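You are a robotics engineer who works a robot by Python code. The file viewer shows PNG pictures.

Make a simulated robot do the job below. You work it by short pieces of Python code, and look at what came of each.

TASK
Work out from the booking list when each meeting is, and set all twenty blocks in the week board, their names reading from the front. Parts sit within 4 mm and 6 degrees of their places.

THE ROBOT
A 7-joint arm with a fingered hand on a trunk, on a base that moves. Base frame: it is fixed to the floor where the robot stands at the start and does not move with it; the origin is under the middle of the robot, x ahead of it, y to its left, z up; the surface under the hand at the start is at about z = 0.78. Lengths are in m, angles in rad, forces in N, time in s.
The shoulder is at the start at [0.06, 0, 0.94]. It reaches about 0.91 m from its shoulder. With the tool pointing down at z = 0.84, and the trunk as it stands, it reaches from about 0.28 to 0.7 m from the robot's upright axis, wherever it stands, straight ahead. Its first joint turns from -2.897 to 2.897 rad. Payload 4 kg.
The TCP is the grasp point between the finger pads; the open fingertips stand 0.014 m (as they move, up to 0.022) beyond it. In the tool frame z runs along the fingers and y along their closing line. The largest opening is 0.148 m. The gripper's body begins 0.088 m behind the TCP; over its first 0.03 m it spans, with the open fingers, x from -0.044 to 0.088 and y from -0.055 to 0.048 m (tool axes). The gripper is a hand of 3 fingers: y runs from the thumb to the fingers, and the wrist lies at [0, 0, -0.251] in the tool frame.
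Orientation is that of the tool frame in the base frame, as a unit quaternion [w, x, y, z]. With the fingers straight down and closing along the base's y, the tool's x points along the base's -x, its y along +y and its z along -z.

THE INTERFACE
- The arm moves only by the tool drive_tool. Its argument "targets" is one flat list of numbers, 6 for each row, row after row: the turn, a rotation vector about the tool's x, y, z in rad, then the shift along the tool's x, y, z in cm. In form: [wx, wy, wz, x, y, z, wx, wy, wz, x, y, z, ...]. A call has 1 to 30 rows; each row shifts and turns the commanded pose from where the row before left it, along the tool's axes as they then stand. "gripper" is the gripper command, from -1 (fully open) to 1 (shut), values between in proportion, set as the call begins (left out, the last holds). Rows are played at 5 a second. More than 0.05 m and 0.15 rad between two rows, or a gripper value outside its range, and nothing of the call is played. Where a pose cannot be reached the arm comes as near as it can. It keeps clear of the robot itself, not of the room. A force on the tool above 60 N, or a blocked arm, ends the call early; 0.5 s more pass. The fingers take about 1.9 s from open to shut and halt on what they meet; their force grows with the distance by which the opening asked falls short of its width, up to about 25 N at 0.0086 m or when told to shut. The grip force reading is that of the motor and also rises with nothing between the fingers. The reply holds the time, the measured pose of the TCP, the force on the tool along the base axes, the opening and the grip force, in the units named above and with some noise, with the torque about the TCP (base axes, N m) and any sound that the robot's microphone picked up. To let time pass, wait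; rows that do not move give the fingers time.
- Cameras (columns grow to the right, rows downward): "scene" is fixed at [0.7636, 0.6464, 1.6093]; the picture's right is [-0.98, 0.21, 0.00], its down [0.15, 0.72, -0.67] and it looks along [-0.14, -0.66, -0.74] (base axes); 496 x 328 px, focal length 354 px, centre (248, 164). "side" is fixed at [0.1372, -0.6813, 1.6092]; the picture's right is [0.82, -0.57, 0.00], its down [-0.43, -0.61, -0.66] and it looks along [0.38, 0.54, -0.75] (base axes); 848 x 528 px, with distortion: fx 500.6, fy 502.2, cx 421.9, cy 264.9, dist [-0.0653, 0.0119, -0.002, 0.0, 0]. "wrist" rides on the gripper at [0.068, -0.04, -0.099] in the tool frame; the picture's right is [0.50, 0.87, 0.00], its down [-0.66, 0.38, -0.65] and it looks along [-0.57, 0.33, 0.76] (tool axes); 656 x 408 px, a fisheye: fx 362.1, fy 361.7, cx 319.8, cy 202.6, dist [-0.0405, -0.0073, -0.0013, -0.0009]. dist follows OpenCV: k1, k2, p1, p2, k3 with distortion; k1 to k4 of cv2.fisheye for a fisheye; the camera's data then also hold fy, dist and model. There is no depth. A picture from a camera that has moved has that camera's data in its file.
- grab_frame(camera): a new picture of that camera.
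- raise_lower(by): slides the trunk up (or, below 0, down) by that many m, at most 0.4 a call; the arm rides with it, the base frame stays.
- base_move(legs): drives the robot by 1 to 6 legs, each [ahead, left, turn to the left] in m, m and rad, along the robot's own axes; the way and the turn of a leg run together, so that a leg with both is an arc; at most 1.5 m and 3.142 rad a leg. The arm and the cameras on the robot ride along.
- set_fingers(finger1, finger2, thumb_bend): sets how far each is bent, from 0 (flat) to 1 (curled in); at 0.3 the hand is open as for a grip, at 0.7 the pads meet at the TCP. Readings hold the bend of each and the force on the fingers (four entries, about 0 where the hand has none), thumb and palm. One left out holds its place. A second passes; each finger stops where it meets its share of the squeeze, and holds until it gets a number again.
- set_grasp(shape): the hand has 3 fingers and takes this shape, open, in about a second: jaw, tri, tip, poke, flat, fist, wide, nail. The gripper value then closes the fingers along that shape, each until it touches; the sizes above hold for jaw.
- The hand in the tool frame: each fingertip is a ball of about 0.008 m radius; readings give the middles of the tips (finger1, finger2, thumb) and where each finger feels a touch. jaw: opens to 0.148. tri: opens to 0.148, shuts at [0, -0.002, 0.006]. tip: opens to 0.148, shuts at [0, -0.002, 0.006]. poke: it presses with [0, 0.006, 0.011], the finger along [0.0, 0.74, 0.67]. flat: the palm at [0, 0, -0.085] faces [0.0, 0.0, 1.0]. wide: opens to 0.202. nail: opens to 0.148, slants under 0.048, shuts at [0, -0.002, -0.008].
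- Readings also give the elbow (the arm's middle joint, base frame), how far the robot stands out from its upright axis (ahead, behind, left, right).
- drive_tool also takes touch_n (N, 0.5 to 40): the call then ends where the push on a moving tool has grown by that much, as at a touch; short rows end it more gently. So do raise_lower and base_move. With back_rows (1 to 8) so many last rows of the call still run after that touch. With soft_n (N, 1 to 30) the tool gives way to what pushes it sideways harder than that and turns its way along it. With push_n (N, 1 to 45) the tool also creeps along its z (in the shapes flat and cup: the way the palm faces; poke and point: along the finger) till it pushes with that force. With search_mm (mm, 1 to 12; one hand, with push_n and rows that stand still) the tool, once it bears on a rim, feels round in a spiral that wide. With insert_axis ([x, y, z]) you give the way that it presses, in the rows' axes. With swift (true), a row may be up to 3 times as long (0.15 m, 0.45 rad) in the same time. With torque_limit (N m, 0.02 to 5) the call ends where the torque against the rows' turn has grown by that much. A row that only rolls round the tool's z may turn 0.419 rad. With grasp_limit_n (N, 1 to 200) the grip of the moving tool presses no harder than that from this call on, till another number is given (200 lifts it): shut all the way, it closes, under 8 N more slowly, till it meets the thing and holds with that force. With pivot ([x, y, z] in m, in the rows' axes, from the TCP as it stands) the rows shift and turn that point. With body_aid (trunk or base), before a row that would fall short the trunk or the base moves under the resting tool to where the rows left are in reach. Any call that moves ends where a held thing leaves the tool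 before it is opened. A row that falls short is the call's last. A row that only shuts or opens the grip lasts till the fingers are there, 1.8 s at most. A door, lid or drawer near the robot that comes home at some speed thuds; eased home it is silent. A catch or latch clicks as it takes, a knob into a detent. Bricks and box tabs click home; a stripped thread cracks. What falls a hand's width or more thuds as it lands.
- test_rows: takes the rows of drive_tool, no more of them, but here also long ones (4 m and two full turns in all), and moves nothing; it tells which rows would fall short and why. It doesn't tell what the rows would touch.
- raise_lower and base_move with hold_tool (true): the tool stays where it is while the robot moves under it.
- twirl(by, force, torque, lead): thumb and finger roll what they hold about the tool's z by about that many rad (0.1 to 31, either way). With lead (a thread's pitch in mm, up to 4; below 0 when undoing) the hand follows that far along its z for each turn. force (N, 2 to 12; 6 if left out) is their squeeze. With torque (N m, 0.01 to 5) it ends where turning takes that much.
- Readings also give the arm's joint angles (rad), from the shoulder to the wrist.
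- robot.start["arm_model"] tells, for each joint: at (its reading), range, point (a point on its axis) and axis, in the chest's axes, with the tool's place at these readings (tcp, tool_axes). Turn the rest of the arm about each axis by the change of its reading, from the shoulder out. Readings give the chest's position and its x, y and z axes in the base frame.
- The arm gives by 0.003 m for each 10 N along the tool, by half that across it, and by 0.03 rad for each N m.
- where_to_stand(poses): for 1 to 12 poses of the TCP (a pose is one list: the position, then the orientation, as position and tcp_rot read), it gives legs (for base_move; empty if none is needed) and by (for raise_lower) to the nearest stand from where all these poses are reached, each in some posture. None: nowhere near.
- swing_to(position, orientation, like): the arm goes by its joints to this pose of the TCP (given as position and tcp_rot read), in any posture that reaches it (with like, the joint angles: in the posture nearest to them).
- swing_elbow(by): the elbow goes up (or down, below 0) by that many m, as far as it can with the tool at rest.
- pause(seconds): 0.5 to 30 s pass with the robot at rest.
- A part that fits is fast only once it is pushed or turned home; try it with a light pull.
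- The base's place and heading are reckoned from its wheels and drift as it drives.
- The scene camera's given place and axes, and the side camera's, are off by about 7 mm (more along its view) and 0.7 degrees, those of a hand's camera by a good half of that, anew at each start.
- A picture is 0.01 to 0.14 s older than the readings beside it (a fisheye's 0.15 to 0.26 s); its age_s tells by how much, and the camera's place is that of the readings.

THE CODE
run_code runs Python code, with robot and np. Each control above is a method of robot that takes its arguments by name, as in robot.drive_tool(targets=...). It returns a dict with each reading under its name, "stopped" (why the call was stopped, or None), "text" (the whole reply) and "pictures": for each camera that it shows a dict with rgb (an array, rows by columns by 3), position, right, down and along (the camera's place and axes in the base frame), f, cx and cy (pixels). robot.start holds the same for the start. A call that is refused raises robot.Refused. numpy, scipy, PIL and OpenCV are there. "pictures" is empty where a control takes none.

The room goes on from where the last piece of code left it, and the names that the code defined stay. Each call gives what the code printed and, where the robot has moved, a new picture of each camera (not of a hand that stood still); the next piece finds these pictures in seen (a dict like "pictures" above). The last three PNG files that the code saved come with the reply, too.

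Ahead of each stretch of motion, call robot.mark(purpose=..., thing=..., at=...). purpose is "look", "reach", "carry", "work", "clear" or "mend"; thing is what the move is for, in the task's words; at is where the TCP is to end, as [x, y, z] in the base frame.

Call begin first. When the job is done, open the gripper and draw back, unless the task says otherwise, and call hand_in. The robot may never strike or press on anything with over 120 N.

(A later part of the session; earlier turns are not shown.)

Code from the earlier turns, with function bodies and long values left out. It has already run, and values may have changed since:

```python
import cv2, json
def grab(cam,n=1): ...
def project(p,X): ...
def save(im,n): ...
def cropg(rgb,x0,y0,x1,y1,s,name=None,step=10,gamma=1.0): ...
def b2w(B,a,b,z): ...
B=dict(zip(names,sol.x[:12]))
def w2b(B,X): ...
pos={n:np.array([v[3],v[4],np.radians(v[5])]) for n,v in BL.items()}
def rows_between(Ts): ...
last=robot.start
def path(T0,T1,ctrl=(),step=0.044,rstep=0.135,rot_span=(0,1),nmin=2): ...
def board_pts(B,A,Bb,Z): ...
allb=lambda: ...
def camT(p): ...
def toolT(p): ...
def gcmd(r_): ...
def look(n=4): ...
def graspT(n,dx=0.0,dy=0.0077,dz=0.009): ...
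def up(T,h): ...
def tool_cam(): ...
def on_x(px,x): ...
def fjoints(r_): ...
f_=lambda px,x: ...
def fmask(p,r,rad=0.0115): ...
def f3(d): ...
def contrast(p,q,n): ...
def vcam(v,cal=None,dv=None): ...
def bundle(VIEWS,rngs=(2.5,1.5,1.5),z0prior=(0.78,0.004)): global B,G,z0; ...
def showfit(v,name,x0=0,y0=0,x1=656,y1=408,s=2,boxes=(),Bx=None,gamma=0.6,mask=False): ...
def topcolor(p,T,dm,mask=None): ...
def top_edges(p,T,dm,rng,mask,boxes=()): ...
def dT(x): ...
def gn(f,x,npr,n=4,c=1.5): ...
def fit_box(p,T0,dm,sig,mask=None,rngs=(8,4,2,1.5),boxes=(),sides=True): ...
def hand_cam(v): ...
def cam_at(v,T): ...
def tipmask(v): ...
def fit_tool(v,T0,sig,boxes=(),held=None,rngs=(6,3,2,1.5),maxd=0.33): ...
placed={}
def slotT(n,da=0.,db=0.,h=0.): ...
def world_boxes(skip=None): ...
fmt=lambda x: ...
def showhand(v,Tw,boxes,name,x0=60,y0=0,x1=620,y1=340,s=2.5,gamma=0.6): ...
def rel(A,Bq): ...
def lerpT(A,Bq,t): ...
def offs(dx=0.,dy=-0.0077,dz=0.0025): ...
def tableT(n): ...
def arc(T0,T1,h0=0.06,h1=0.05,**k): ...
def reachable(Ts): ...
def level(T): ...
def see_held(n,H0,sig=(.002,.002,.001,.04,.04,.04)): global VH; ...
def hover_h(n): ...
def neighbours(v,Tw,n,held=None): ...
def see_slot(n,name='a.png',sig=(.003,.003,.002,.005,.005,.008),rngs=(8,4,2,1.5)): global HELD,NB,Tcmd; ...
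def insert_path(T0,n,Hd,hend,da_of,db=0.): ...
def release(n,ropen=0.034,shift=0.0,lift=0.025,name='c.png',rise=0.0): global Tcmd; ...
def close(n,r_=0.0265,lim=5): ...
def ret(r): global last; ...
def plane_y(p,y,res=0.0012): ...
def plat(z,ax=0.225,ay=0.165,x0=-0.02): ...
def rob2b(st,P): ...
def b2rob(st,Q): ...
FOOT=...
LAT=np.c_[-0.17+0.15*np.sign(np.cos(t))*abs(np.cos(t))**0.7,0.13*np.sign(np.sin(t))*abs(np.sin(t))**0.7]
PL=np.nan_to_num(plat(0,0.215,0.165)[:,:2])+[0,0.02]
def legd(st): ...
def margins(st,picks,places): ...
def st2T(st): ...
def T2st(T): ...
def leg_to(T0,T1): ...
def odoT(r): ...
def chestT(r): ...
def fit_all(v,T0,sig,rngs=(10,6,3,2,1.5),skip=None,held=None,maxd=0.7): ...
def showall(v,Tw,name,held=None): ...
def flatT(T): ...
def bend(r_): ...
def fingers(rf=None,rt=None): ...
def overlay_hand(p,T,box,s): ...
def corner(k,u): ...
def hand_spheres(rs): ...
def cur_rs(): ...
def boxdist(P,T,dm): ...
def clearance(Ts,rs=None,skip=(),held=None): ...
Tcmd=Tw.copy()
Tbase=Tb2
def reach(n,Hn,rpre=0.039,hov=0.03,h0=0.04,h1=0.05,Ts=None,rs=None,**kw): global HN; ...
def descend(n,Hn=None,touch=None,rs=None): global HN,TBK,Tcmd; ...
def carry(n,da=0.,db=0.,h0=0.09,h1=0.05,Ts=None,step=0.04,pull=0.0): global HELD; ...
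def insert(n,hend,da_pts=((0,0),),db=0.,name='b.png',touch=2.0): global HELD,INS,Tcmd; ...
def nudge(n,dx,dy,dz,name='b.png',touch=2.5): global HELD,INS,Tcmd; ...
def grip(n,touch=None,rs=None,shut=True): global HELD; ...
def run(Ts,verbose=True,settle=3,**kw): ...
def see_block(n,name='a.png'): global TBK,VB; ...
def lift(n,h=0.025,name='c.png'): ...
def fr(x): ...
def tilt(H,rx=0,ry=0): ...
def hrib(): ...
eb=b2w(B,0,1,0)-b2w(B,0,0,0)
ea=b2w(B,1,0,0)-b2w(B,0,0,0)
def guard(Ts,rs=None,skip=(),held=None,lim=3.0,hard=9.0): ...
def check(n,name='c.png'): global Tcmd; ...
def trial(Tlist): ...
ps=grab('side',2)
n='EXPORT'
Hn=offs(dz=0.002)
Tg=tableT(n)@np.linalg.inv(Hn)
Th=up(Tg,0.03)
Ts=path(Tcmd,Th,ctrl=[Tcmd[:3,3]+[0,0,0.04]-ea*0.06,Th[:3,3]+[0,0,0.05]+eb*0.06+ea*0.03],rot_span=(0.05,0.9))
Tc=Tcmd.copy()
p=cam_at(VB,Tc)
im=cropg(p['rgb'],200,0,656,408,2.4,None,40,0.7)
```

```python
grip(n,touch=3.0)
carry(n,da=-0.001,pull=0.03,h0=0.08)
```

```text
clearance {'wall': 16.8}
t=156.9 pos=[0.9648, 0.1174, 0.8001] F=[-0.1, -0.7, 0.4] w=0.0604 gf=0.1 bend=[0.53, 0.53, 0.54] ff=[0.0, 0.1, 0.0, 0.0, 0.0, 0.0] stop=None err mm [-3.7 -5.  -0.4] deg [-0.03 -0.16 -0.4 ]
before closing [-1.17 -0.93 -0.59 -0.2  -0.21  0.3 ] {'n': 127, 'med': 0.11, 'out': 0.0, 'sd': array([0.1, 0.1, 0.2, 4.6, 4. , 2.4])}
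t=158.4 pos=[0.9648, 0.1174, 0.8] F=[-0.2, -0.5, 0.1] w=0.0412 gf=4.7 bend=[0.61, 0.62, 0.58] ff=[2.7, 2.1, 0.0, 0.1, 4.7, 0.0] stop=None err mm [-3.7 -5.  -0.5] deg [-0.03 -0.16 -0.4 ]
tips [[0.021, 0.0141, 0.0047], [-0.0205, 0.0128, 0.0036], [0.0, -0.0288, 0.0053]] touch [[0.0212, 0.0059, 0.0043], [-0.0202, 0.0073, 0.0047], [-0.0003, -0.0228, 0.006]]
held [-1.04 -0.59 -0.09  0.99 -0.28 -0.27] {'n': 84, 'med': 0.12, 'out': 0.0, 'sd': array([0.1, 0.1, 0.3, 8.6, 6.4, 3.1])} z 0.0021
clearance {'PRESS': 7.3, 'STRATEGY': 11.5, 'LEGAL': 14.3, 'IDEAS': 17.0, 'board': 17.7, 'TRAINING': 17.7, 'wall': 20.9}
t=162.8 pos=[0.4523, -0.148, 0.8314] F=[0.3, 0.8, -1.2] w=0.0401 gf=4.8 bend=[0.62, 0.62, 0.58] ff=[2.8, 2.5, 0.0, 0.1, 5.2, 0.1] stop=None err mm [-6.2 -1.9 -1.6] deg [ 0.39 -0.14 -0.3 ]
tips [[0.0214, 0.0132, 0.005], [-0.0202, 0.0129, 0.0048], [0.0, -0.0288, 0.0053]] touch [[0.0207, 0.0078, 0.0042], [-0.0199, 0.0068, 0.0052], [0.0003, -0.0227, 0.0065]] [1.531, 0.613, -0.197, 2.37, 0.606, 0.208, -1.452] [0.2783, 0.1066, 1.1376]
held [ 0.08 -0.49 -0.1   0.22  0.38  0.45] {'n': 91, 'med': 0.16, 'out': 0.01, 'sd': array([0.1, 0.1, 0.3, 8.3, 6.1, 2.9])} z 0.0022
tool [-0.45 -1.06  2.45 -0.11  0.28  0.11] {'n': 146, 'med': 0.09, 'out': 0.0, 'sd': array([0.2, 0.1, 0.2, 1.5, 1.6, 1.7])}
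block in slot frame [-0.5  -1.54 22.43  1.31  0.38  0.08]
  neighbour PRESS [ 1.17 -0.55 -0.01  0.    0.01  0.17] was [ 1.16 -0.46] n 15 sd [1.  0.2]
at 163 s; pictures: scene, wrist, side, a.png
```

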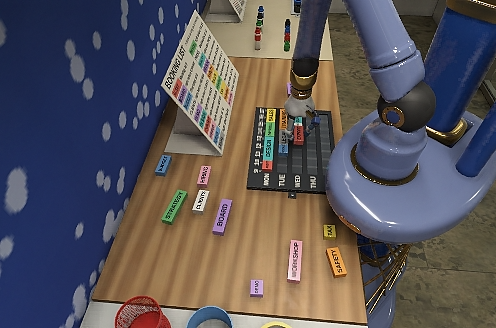

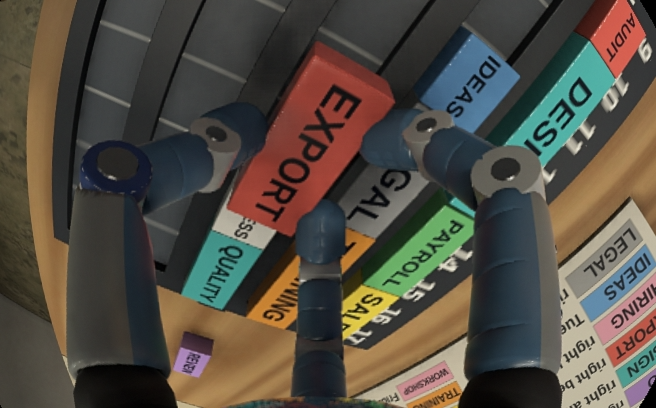

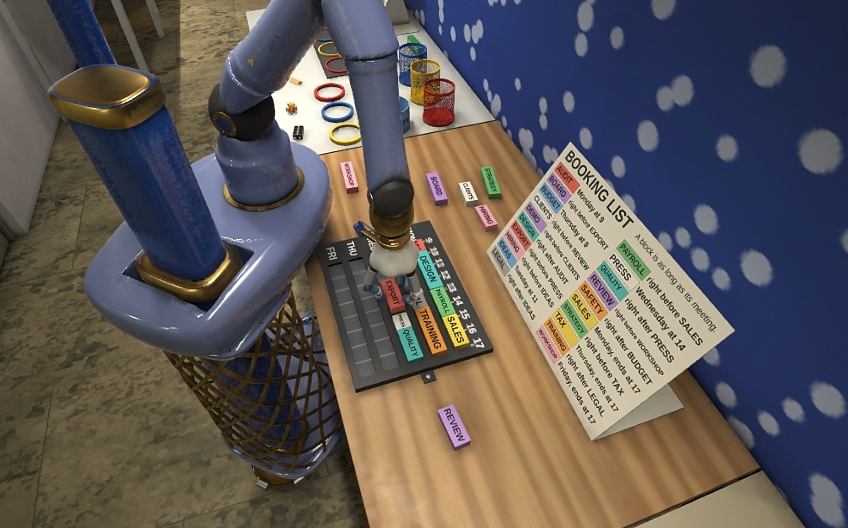

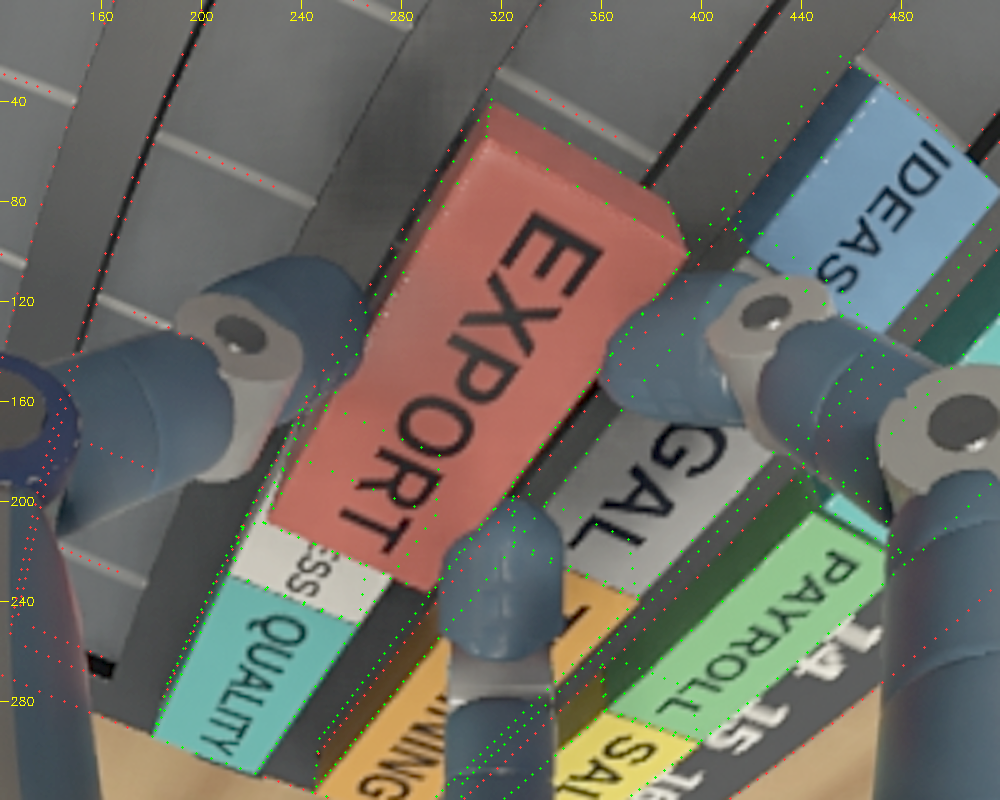

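```python
print(hrib())
insert(n,hrib()+0.0005,[(16,-0.3),(9,1.6)],db=-0.0002)
```

```text
0.0008
t=164.9 pos=[0.4533, -0.1516, 0.8177] F=[0.7, 0.5, -0.3] w=0.0387 gf=5.4 bend=[0.62, 0.62, 0.59] ff=[2.3, 2.3, 0.0, 0.0, 4.7, 0.1] stop=stopped in row 8: the force on the tool changed by as much as was asked; the commanded pose now lies on the row's line, as far along as the tool got err mm [-5.2 -2.9  8.5] deg [-0.09 -0.06 -0.11]
touch [[0.0201, 0.0076, 0.0055], [-0.0186, 0.007, 0.0052], [0.0001, -0.023, 0.0063]]
held [-0.36  0.24  0.04 -0.17  0.51  0.23] {'n': 64, 'med': 0.13, 'out': 0.03, 'sd': array([ 0.2,  0.1,  0.5, 14.5,  8. ,  3. ])}
tool [-0.49  1.18  0.1  -0.02 -0.01  0.02] {'n': 151, 'med': 0.13, 'out': 0.0, 'sd': array([0.2, 0.1, 0.1, 1.3, 1.6, 1.3])}
block in slot frame [ 1.73  1.62  8.99 -0.15  0.5   0.21]
at 165 s; pictures: scene, wrist, side, b.png
```

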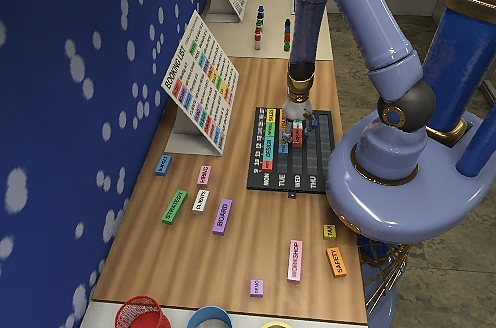

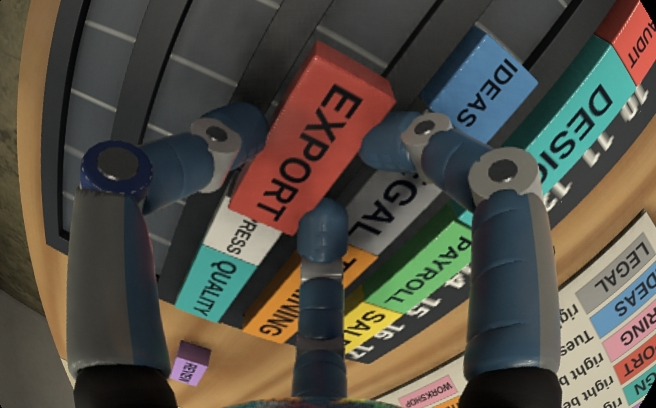

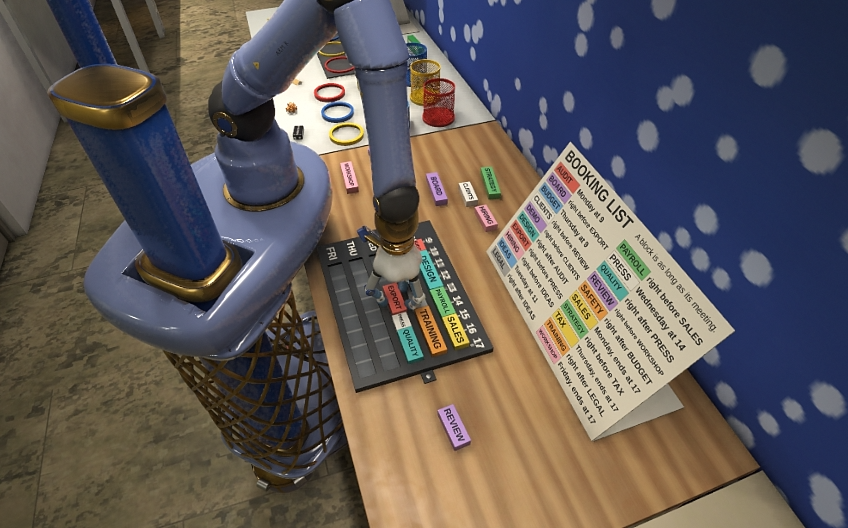

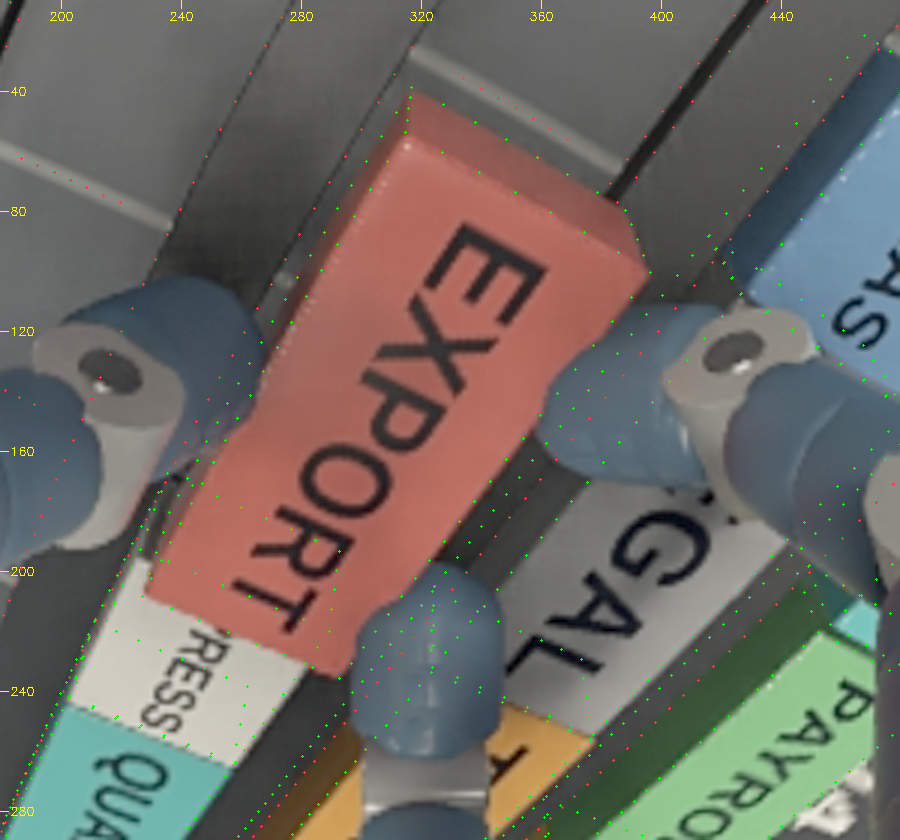

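```python
nudge(n,-0.2,-1.5,-7.3)
```

```text
t=166.8 pos=[0.4527, -0.1505, 0.8117] F=[0.9, 1.0, -0.8] w=0.0395 gf=5.1 bend=[0.62, 0.62, 0.59] ff=[3.1, 2.7, 0.1, 0.0, 5.2, 0.0] stop=None err mm [-5.4 -1.6  2.1] deg [-0.07 -0.05 -0.09]
touch [[0.0193, 0.0063, 0.0057], [-0.0199, 0.007, 0.0055], [-0.0001, -0.0234, 0.0061]]
held [ 0.06 -0.15  0.22  0.7   0.28 -0.02] {'n': 63, 'med': 0.11, 'out': 0.0, 'sd': array([ 0.2,  0.1,  0.5, 15. ,  8. ,  2.9])}
tool [-0.04 -0.71 -0.15 -0.02  0.01  0.03] {'n': 131, 'med': 0.08, 'out': 0.0, 'sd': array([0.3, 0.1, 0.1, 1.5, 1.6, 2. ])}
block in slot frame [ 1.62 -0.74  2.07  0.57  0.79  0.16]
at 167 s; pictures: scene, wrist, side, b.png
```

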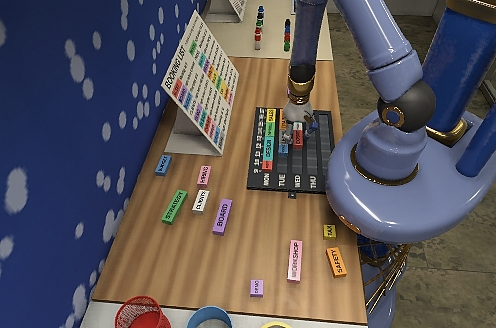

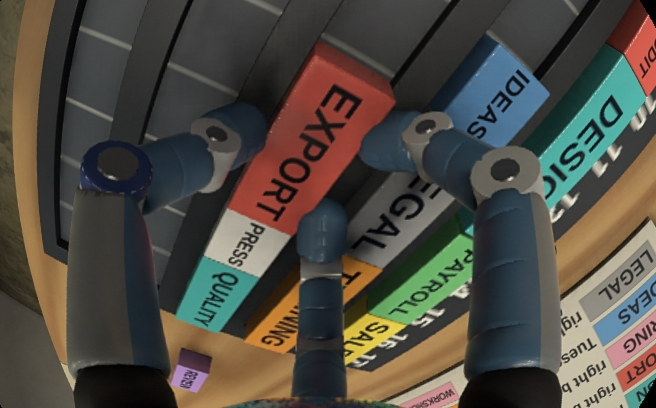

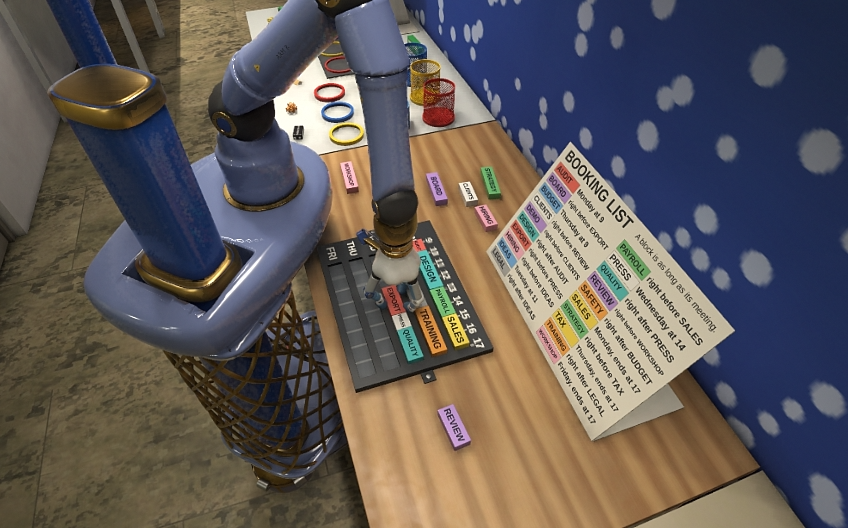

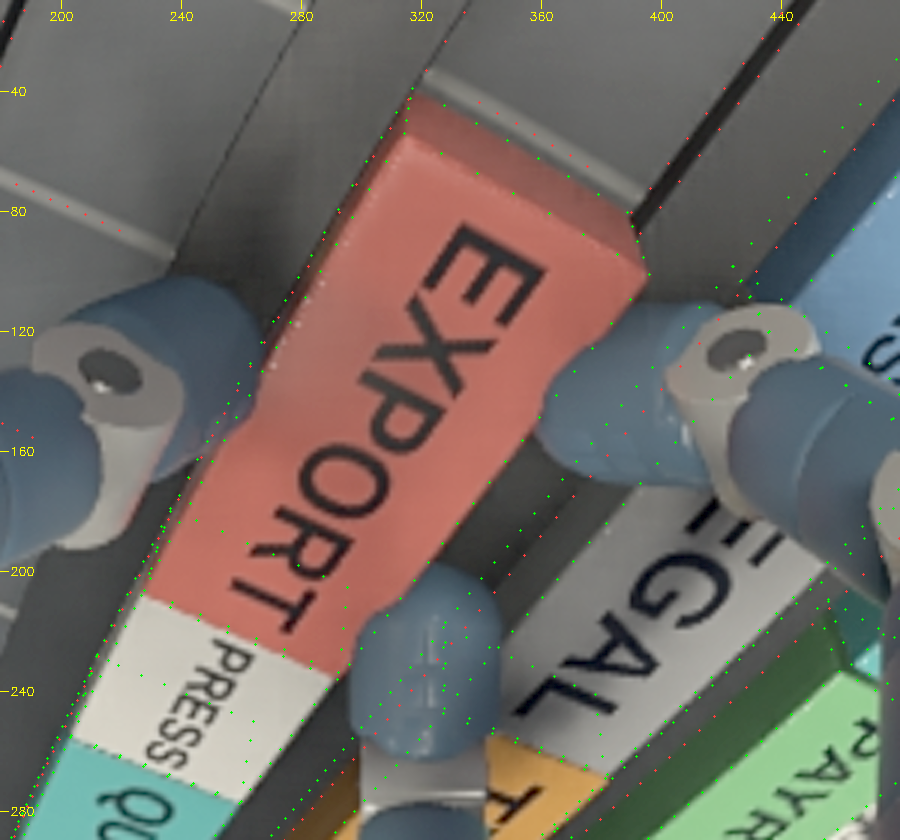

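```python
TXY=Tcmd[:2,3].copy()
release(n,0.032,shift=0.0005,rise=0.001)
```

```text
t=168.5 pos=[0.4523, -0.15, 0.836] F=[0.1, 1.0, -0.6] w=0.0465 gf=0.1 bend=[0.58, 0.57, 0.58] ff=[0.0, 0.1, 0.1, 0.1, 0.0, 0.1] stop=None err mm [-4.7 -1.4  0.3] deg [-0.08 -0.02 -0.06]
tool [ 0.32  0.47  1.19 -0.04 -0.02 -0.04] {'n': 143, 'med': 0.08, 'out': 0.0, 'sd': array([0.3, 0.2, 0.2, 1.7, 1.5, 1.9])}
PLACED EXPORT [ 1.25 -0.32  0.07 -0.52  0.44 -0.08] {'n': 82, 'med': 0.11, 'out': 0.0, 'sd': array([ 0.2,  0.1,  0.6, 19. ,  9.9,  3.5])}
  if flat [ 1.28 -0.31 -0.07 -0.    0.03 -0.19] 0.14 0.0
  neighbour PRESS [ 1.17 -0.55  0.03  0.01  0.01  0.14] was [ 1.16 -0.46] n 32 sd [1.  0.1]
at 169 s; pictures: scene, wrist, side, c.png
```

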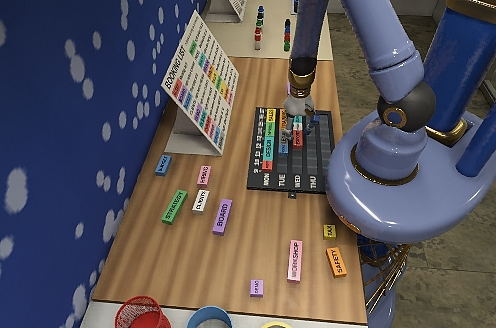

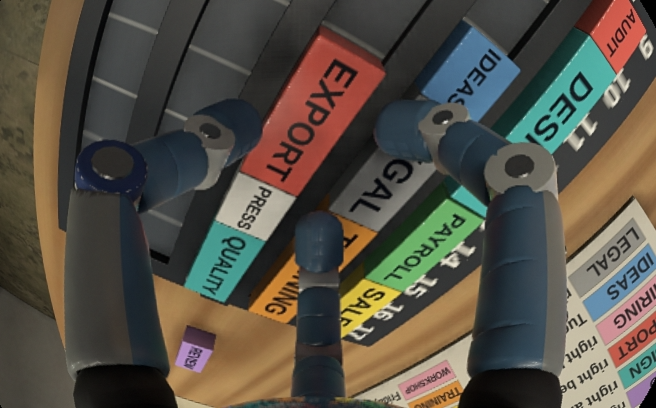

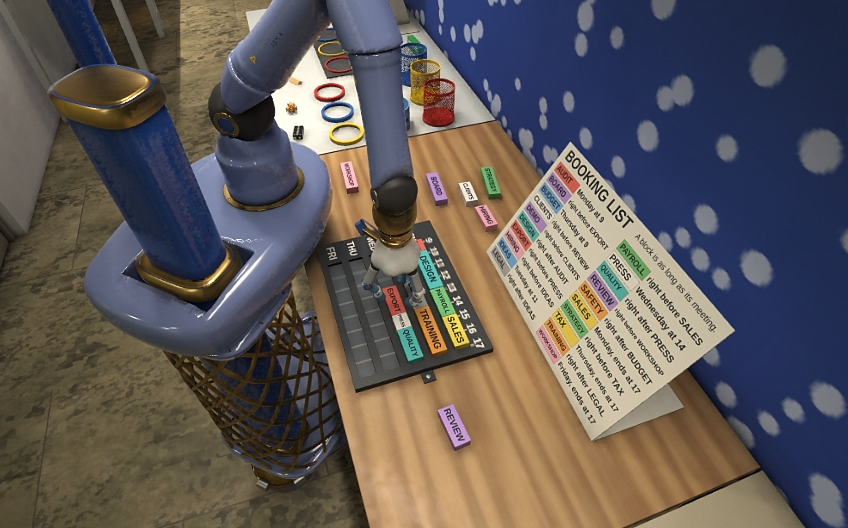

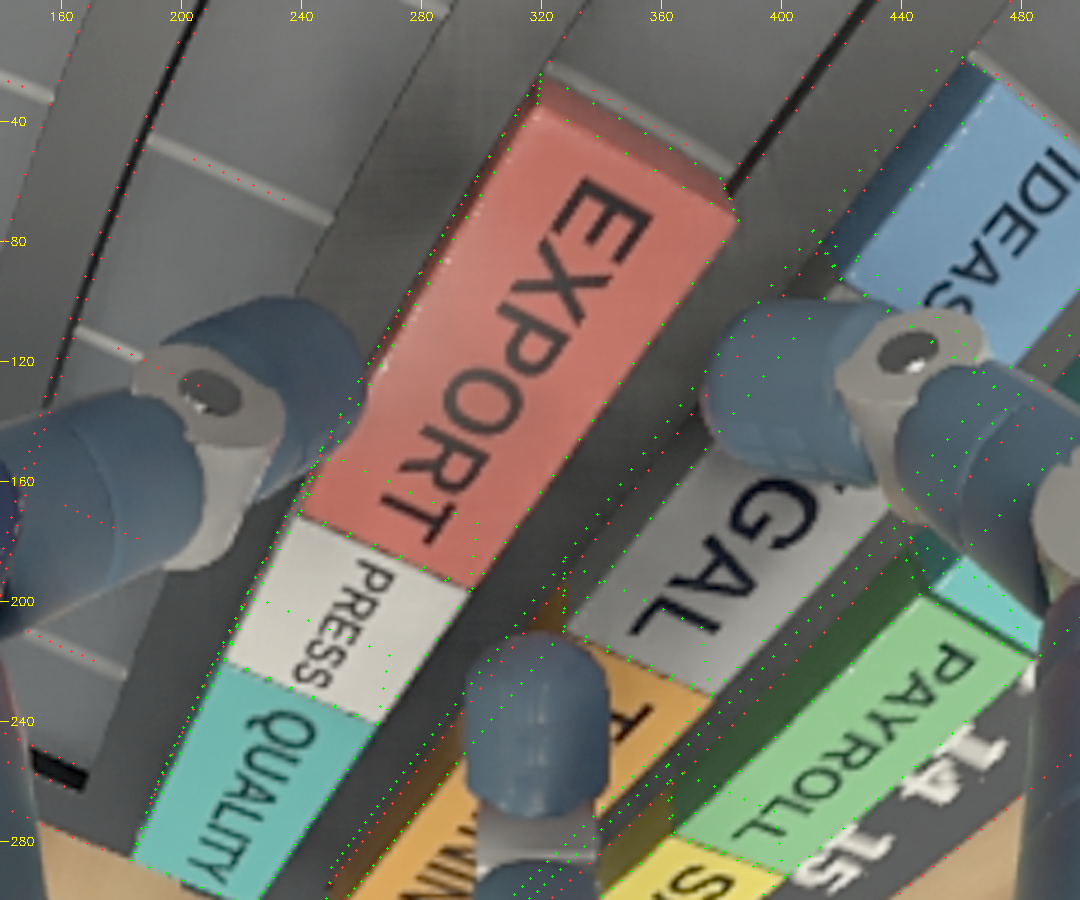

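```python
am=robot.start['arm_model']; print(am if len(str(am))<2500 else str(am)[:2500])
print(PL.shape, PL.min(0),PL.max(0), FOOT.min(0),FOOT.max(0), LAT.min(0),LAT.max(0))
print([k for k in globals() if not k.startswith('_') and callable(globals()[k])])
```

```text
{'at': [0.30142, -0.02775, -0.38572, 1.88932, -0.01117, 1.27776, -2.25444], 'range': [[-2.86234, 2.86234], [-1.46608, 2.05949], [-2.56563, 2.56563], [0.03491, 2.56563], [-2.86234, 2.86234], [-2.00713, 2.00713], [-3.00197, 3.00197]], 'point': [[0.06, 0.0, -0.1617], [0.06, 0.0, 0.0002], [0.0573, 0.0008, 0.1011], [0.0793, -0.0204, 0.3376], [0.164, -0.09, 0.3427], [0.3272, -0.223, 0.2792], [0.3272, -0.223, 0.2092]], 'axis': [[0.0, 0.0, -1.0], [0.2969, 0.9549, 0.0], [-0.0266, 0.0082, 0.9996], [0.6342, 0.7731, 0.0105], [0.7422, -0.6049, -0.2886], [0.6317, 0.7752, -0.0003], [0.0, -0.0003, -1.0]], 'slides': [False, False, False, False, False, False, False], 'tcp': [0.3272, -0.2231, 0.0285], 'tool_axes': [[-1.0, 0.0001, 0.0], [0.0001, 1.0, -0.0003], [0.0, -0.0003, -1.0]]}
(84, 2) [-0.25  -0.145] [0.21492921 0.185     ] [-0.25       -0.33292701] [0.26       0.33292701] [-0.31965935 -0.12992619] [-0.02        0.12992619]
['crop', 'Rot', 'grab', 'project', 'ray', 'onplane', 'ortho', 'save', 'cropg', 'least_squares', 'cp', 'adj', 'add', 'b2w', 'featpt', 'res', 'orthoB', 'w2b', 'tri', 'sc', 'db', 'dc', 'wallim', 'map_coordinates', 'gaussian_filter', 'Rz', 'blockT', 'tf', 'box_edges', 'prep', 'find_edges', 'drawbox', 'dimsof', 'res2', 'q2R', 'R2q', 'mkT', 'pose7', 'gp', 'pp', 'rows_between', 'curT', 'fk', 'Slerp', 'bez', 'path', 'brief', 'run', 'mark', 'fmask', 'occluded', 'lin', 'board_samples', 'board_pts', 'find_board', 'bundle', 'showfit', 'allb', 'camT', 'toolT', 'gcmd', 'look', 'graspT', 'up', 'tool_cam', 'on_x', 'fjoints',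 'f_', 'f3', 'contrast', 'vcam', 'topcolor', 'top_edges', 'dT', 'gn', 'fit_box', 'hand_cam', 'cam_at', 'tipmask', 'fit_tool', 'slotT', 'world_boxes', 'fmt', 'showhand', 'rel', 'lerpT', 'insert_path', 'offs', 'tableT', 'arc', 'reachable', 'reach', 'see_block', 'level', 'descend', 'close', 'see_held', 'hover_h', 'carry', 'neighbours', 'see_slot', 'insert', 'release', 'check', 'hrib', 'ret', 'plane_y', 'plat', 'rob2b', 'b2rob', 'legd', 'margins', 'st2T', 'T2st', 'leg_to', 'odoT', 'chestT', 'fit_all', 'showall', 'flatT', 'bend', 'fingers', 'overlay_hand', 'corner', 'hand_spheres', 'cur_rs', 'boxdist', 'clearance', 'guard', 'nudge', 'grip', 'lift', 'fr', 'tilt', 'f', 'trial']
at 169 s; pictures: none, as the robot has not moved
```

```python
n='STRATEGY'; HELD=None
Hn=offs(dz=0.002); Tg=tableT(n)@np.linalg.inv(Hn); Th=up(Tg,0.03)
Ts=path(Tcmd,Th,ctrl=[Tcmd[:3,3]+[0,0,0.04]-ea*0.03,Th[:3,3]+[0,0,0.05]+eb*0.02],rot_span=(0.05,0.9))
reach(n,Hn,rpre=0.038,Ts=Ts)
print(last['joint angles'],last['chest position'],last['elbow'])
```

```text
at grasp [-0.1466 -0.2431  0.8005] {'STRATEGY': 2.9, 'CLIENTS': 6.2, 'wall': 81.0}
clearance {'LEGAL': 16.4, 'IDEAS': 16.5, 'TRAINING': 17.0, 'STRATEGY': 19.6, 'EXPORT': 19.8, 'PRESS': 20.4, 'CLIENTS': 25.7, 'board': 27.7, 'wall': 81.0}
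t=171.8 pos=[0.8649, 0.0315, 0.8314] F=[-0.6, 0.7, -0.2] w=0.0589 gf=0.0 bend=[0.54, 0.54, 0.54] ff=[0.0, 0.1, 0.0, 0.0, 0.0, 0.1] stop=None err mm [-4.7 -4.   0.9] deg [-0.18  0.3  -0.28]
seen STRATEGY [ 0.76  1.17  1.15 -0.06 -0.08  0.21] {'n': 160, 'med': 0.11, 'out': 0.0, 'sd': array([0.1, 0.1, 0.3, 4.3, 3.8, 1.7])}
[0.426, 1.049, -0.497, 1.415, 0.588, 0.834, -0.063] [0.2784, 0.1066, 1.1374] [0.6387, 0.1577, 1.2797]
at 172 s; pictures: scene, wrist, side, a.png
```

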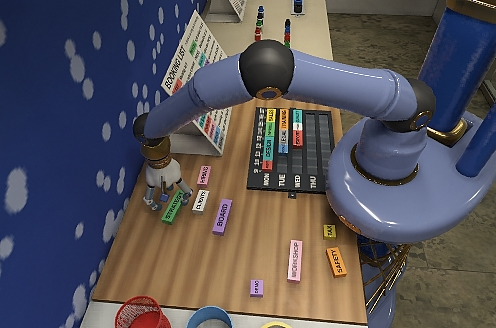

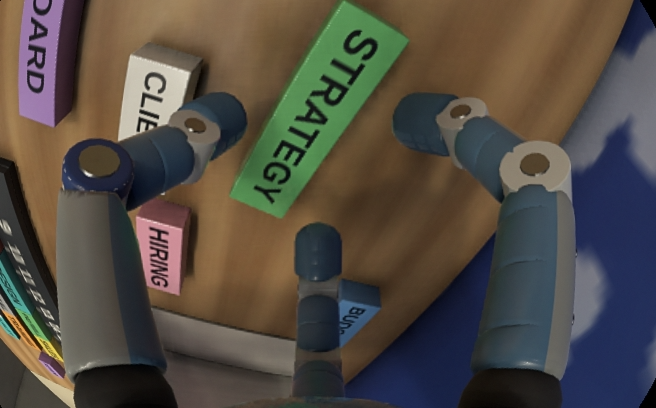

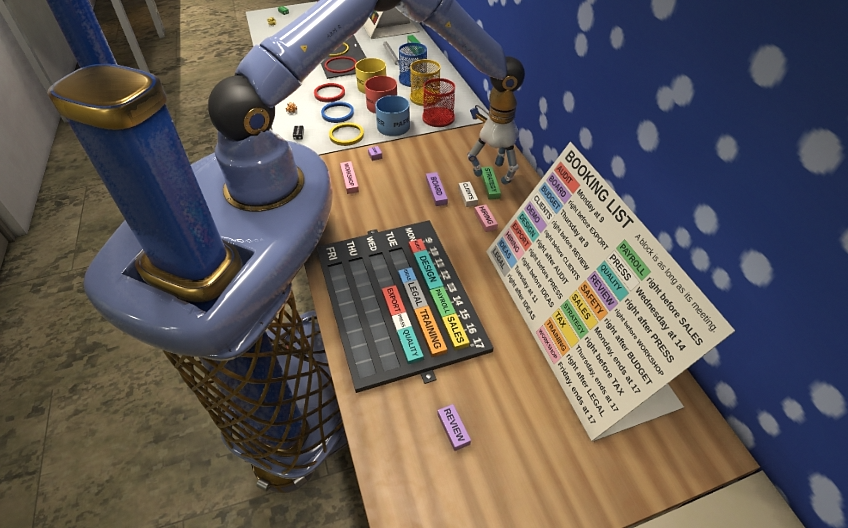

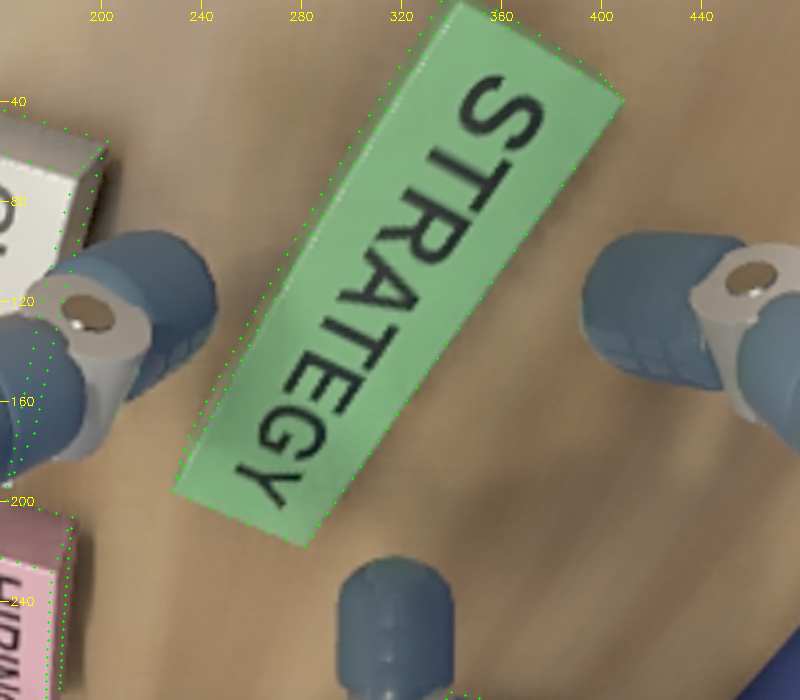

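```python
grip(n)
carry(n,da=0.001,pull=0.01,h0=0.09)
```

```text
clearance {'CLIENTS': 7.1, 'wall': 81.4}
t=173.4 pos=[0.8655, 0.0298, 0.799] F=[-0.6, 0.0, 0.0] w=0.0589 gf=0.1 bend=[0.54, 0.54, 0.54] ff=[0.0, 0.0, 0.0, 0.0, 0.0, 0.0] stop=None err mm [-4.1 -5.7 -1.5] deg [-0.14  0.45  0.02]
before closing [-0.95 -1.4   0.33 -0.12 -0.1   0.18] {'n': 164, 'med': 0.13, 'out': 0.01, 'sd': array([0.1, 0.1, 0.2, 4.3, 3.3, 1.5])}
t=174.6 pos=[0.8655, 0.0298, 0.7989] F=[-0.5, -0.1, -0.6] w=0.0417 gf=4.6 bend=[0.6, 0.61, 0.58] ff=[2.0, 2.0, 0.0, 0.0, 3.9, 0.0] stop=None err mm [-4.1 -5.7 -1.6] deg [-0.14  0.45  0.08]
tips [[0.0235, 0.0138, 0.005], [-0.022, 0.0142, 0.0049], [-0.0004, -0.0286, 0.006]] touch [[0.0231, 0.0071, 0.0047], [-0.0222, 0.0073, 0.0045], [0.0011, -0.0233, 0.0057]]
held [-0.9  -0.37  0.51 -0.29 -0.1  -0.35] {'n': 136, 'med': 0.13, 'out': 0.0, 'sd': array([0.1, 0.1, 0.2, 6.5, 4.3, 1.7])} z 0.0015
clearance {'QUALITY': 13.4, 'EXPORT': 13.5, 'PRESS': 13.9, 'CLIENTS': 14.3, 'board': 17.9, 'HIRING': 19.9, 'wall': 84.8}
t=178.6 pos=[0.3938, -0.1905, 0.834] F=[0.1, 0.2, -0.3] w=0.0422 gf=4.9 bend=[0.61, 0.61, 0.58] ff=[2.7, 3.0, 0.0, 0.0, 5.7, 0.1] stop=None err mm [-4.5 -4.   1.6] deg [-0.11  0.34 -0.3 ]
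tips [[0.0221, 0.0128, 0.0053], [-0.0208, 0.0131, 0.004], [-0.0004, -0.0286, 0.006]] touch [[0.0221, 0.0072, 0.0055], [-0.0212, 0.0072, 0.0057], [-0.0001, -0.0226, 0.0052]] [1.682, 0.635, -0.264, 2.293, 0.583, 0.274, -1.621] [0.2783, 0.1066, 1.1375]
held [-0.08 -0.74  0.82  1.32  0.    0.25] {'n': 138, 'med': 0.13, 'out': 0.0, 'sd': array([0.1, 0.1, 0.2, 6.3, 4.3, 1.6])} z 0.0007
tool [-2.    1.04 -1.38  0.28 -0.14  0.21] {'n': 73, 'med': 0.1, 'out': 0.0, 'sd': array([0.3, 0.2, 0.3, 2. , 2.1, 2.4])}
block in slot frame [ 2.88  0.31 27.25  0.76 -0.25 -0.31]
at 179 s; pictures: scene, wrist, side, a.png
```

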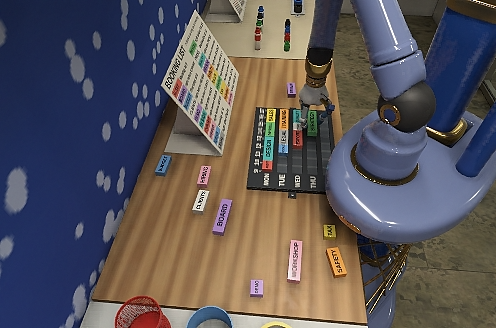

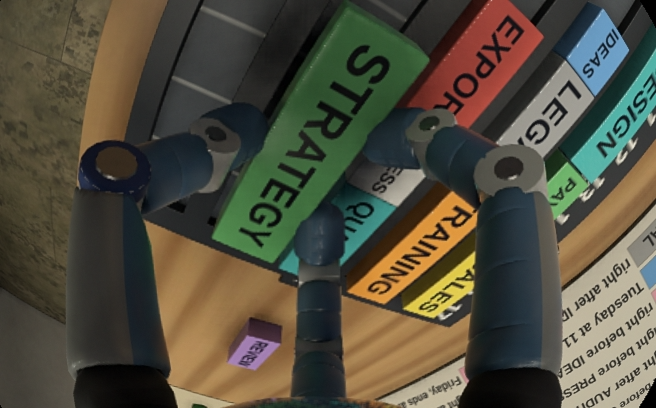

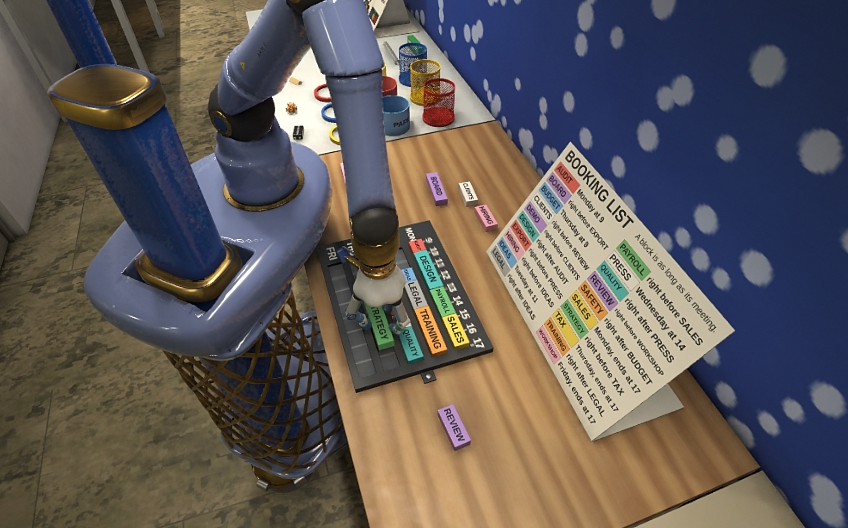

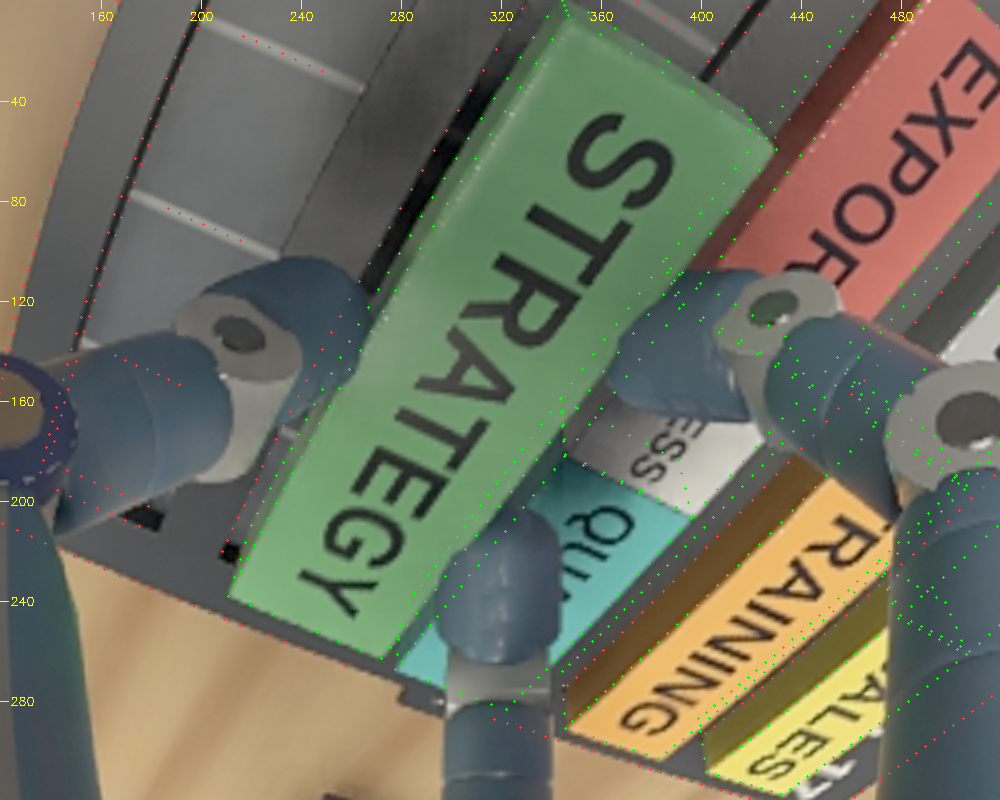

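```python
print(hrib())
insert(n,hrib()+0.0003,[(16,1.0),(9,1.0)],db=0.0001)
```

```text
0.002422655708658453
t=181.4 pos=[0.3933, -0.1893, 0.8096] F=[0.6, 0.9, 0.9] w=0.0407 gf=5.0 bend=[0.61, 0.61, 0.58] ff=[3.8, 3.6, 0.1, 0.0, 5.8, 0.0] stop=stopped in row 12: the force on the tool changed by as much as was asked; the commanded pose now lies on the row's line, as far along as the tool got err mm [-5.6 -2.6  0.5] deg [-0.23 -0.41  0.09]
touch [[0.021, 0.0087, 0.0063], [-0.021, 0.0098, 0.0059], [-0.0001, -0.0231, 0.0065]]
held [ 0.09 -0.03 -0.22 -0.8   0.27 -0.07] {'n': 100, 'med': 0.08, 'out': 0.0, 'sd': array([ 0.1,  0.1,  0.4, 14.4,  5.6,  1.8])}
tool [-0.55 -0.38  0.73 -0.24 -0.23 -0.22] {'n': 81, 'med': 0.13, 'out': 0.01, 'sd': array([0.3, 0.1, 0.2, 1.8, 1.7, 2.2])}
block in slot frame [ 1.67 -0.52  1.84 -0.56  0.05  0.15]
at 181 s; pictures: scene, wrist, side, b.png
```

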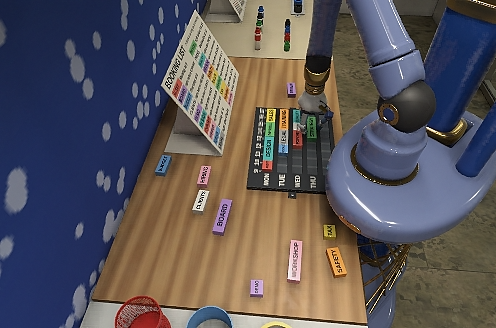

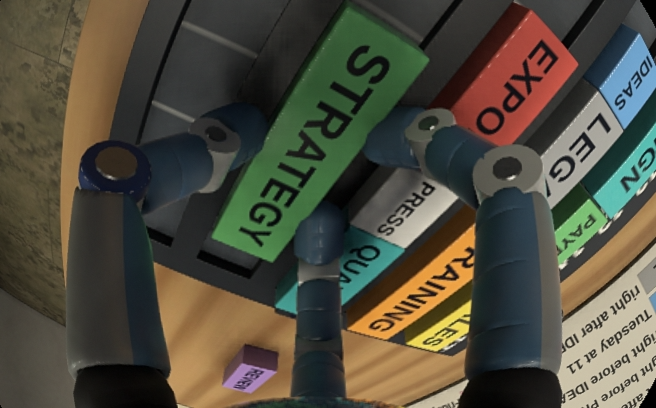

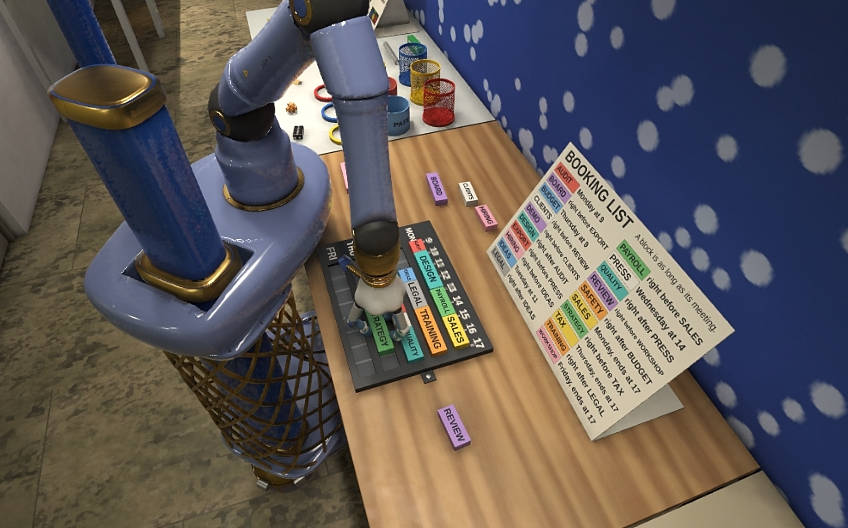

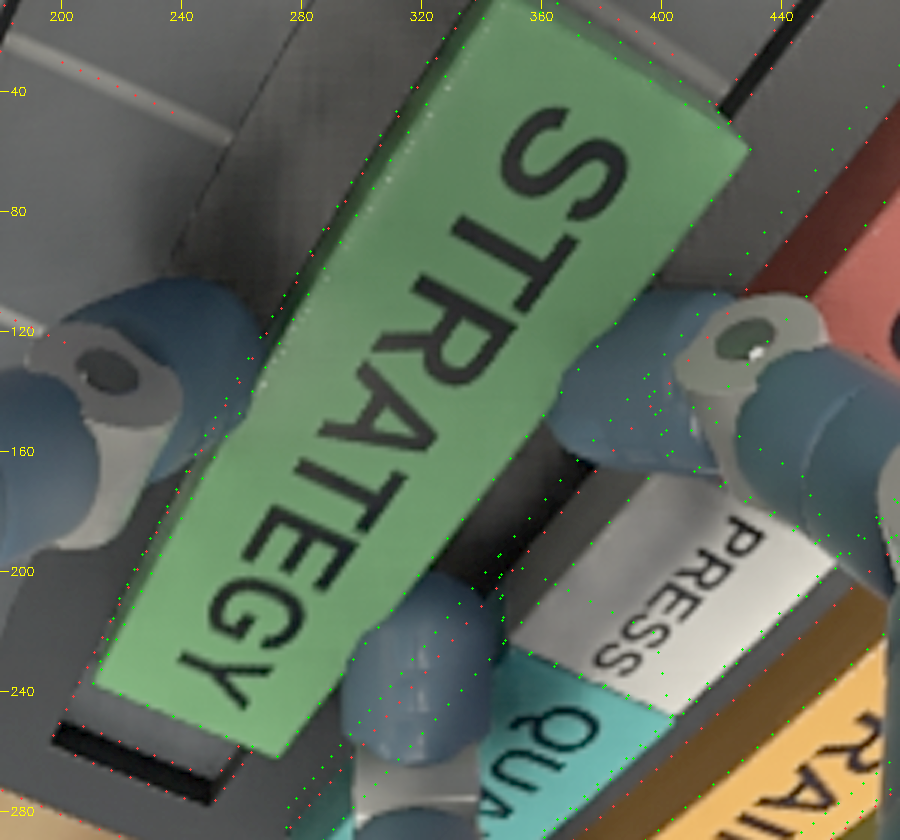

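```python
TXY=Tcmd[:2,3].copy()
release(n,0.032,shift=0.0005,rise=0.001)
```

```text
t=183.1 pos=[0.3925, -0.1875, 0.8357] F=[-0.3, 0.6, -0.4] w=0.0464 gf=0.0 bend=[0.57, 0.57, 0.57] ff=[0.0, 0.1, 0.1, 0.0, 0.0, 0.0] stop=None err mm [-5.4 -0.5  1.2] deg [ 0.16 -0.02 -0.04]
tool [ 0.06  0.07  0.1   0.02 -0.08  0.01] {'n': 98, 'med': 0.13, 'out': 0.0, 'sd': array([0.3, 0.2, 0.3, 1.8, 1.8, 1.9])}
PLACED STRATEGY [ 1.24 -0.43  0.28 -0.51 -0.06  0.04] {'n': 111, 'med': 0.1, 'out': 0.0, 'sd': array([ 0.1,  0.1,  0.5, 18.6,  8.4,  2.4])}
  if flat [ 1.32 -0.41  0.08 -0.01 -0.04  0.04] 0.11 0.0
at 183 s; pictures: scene, wrist, side, c.png
```

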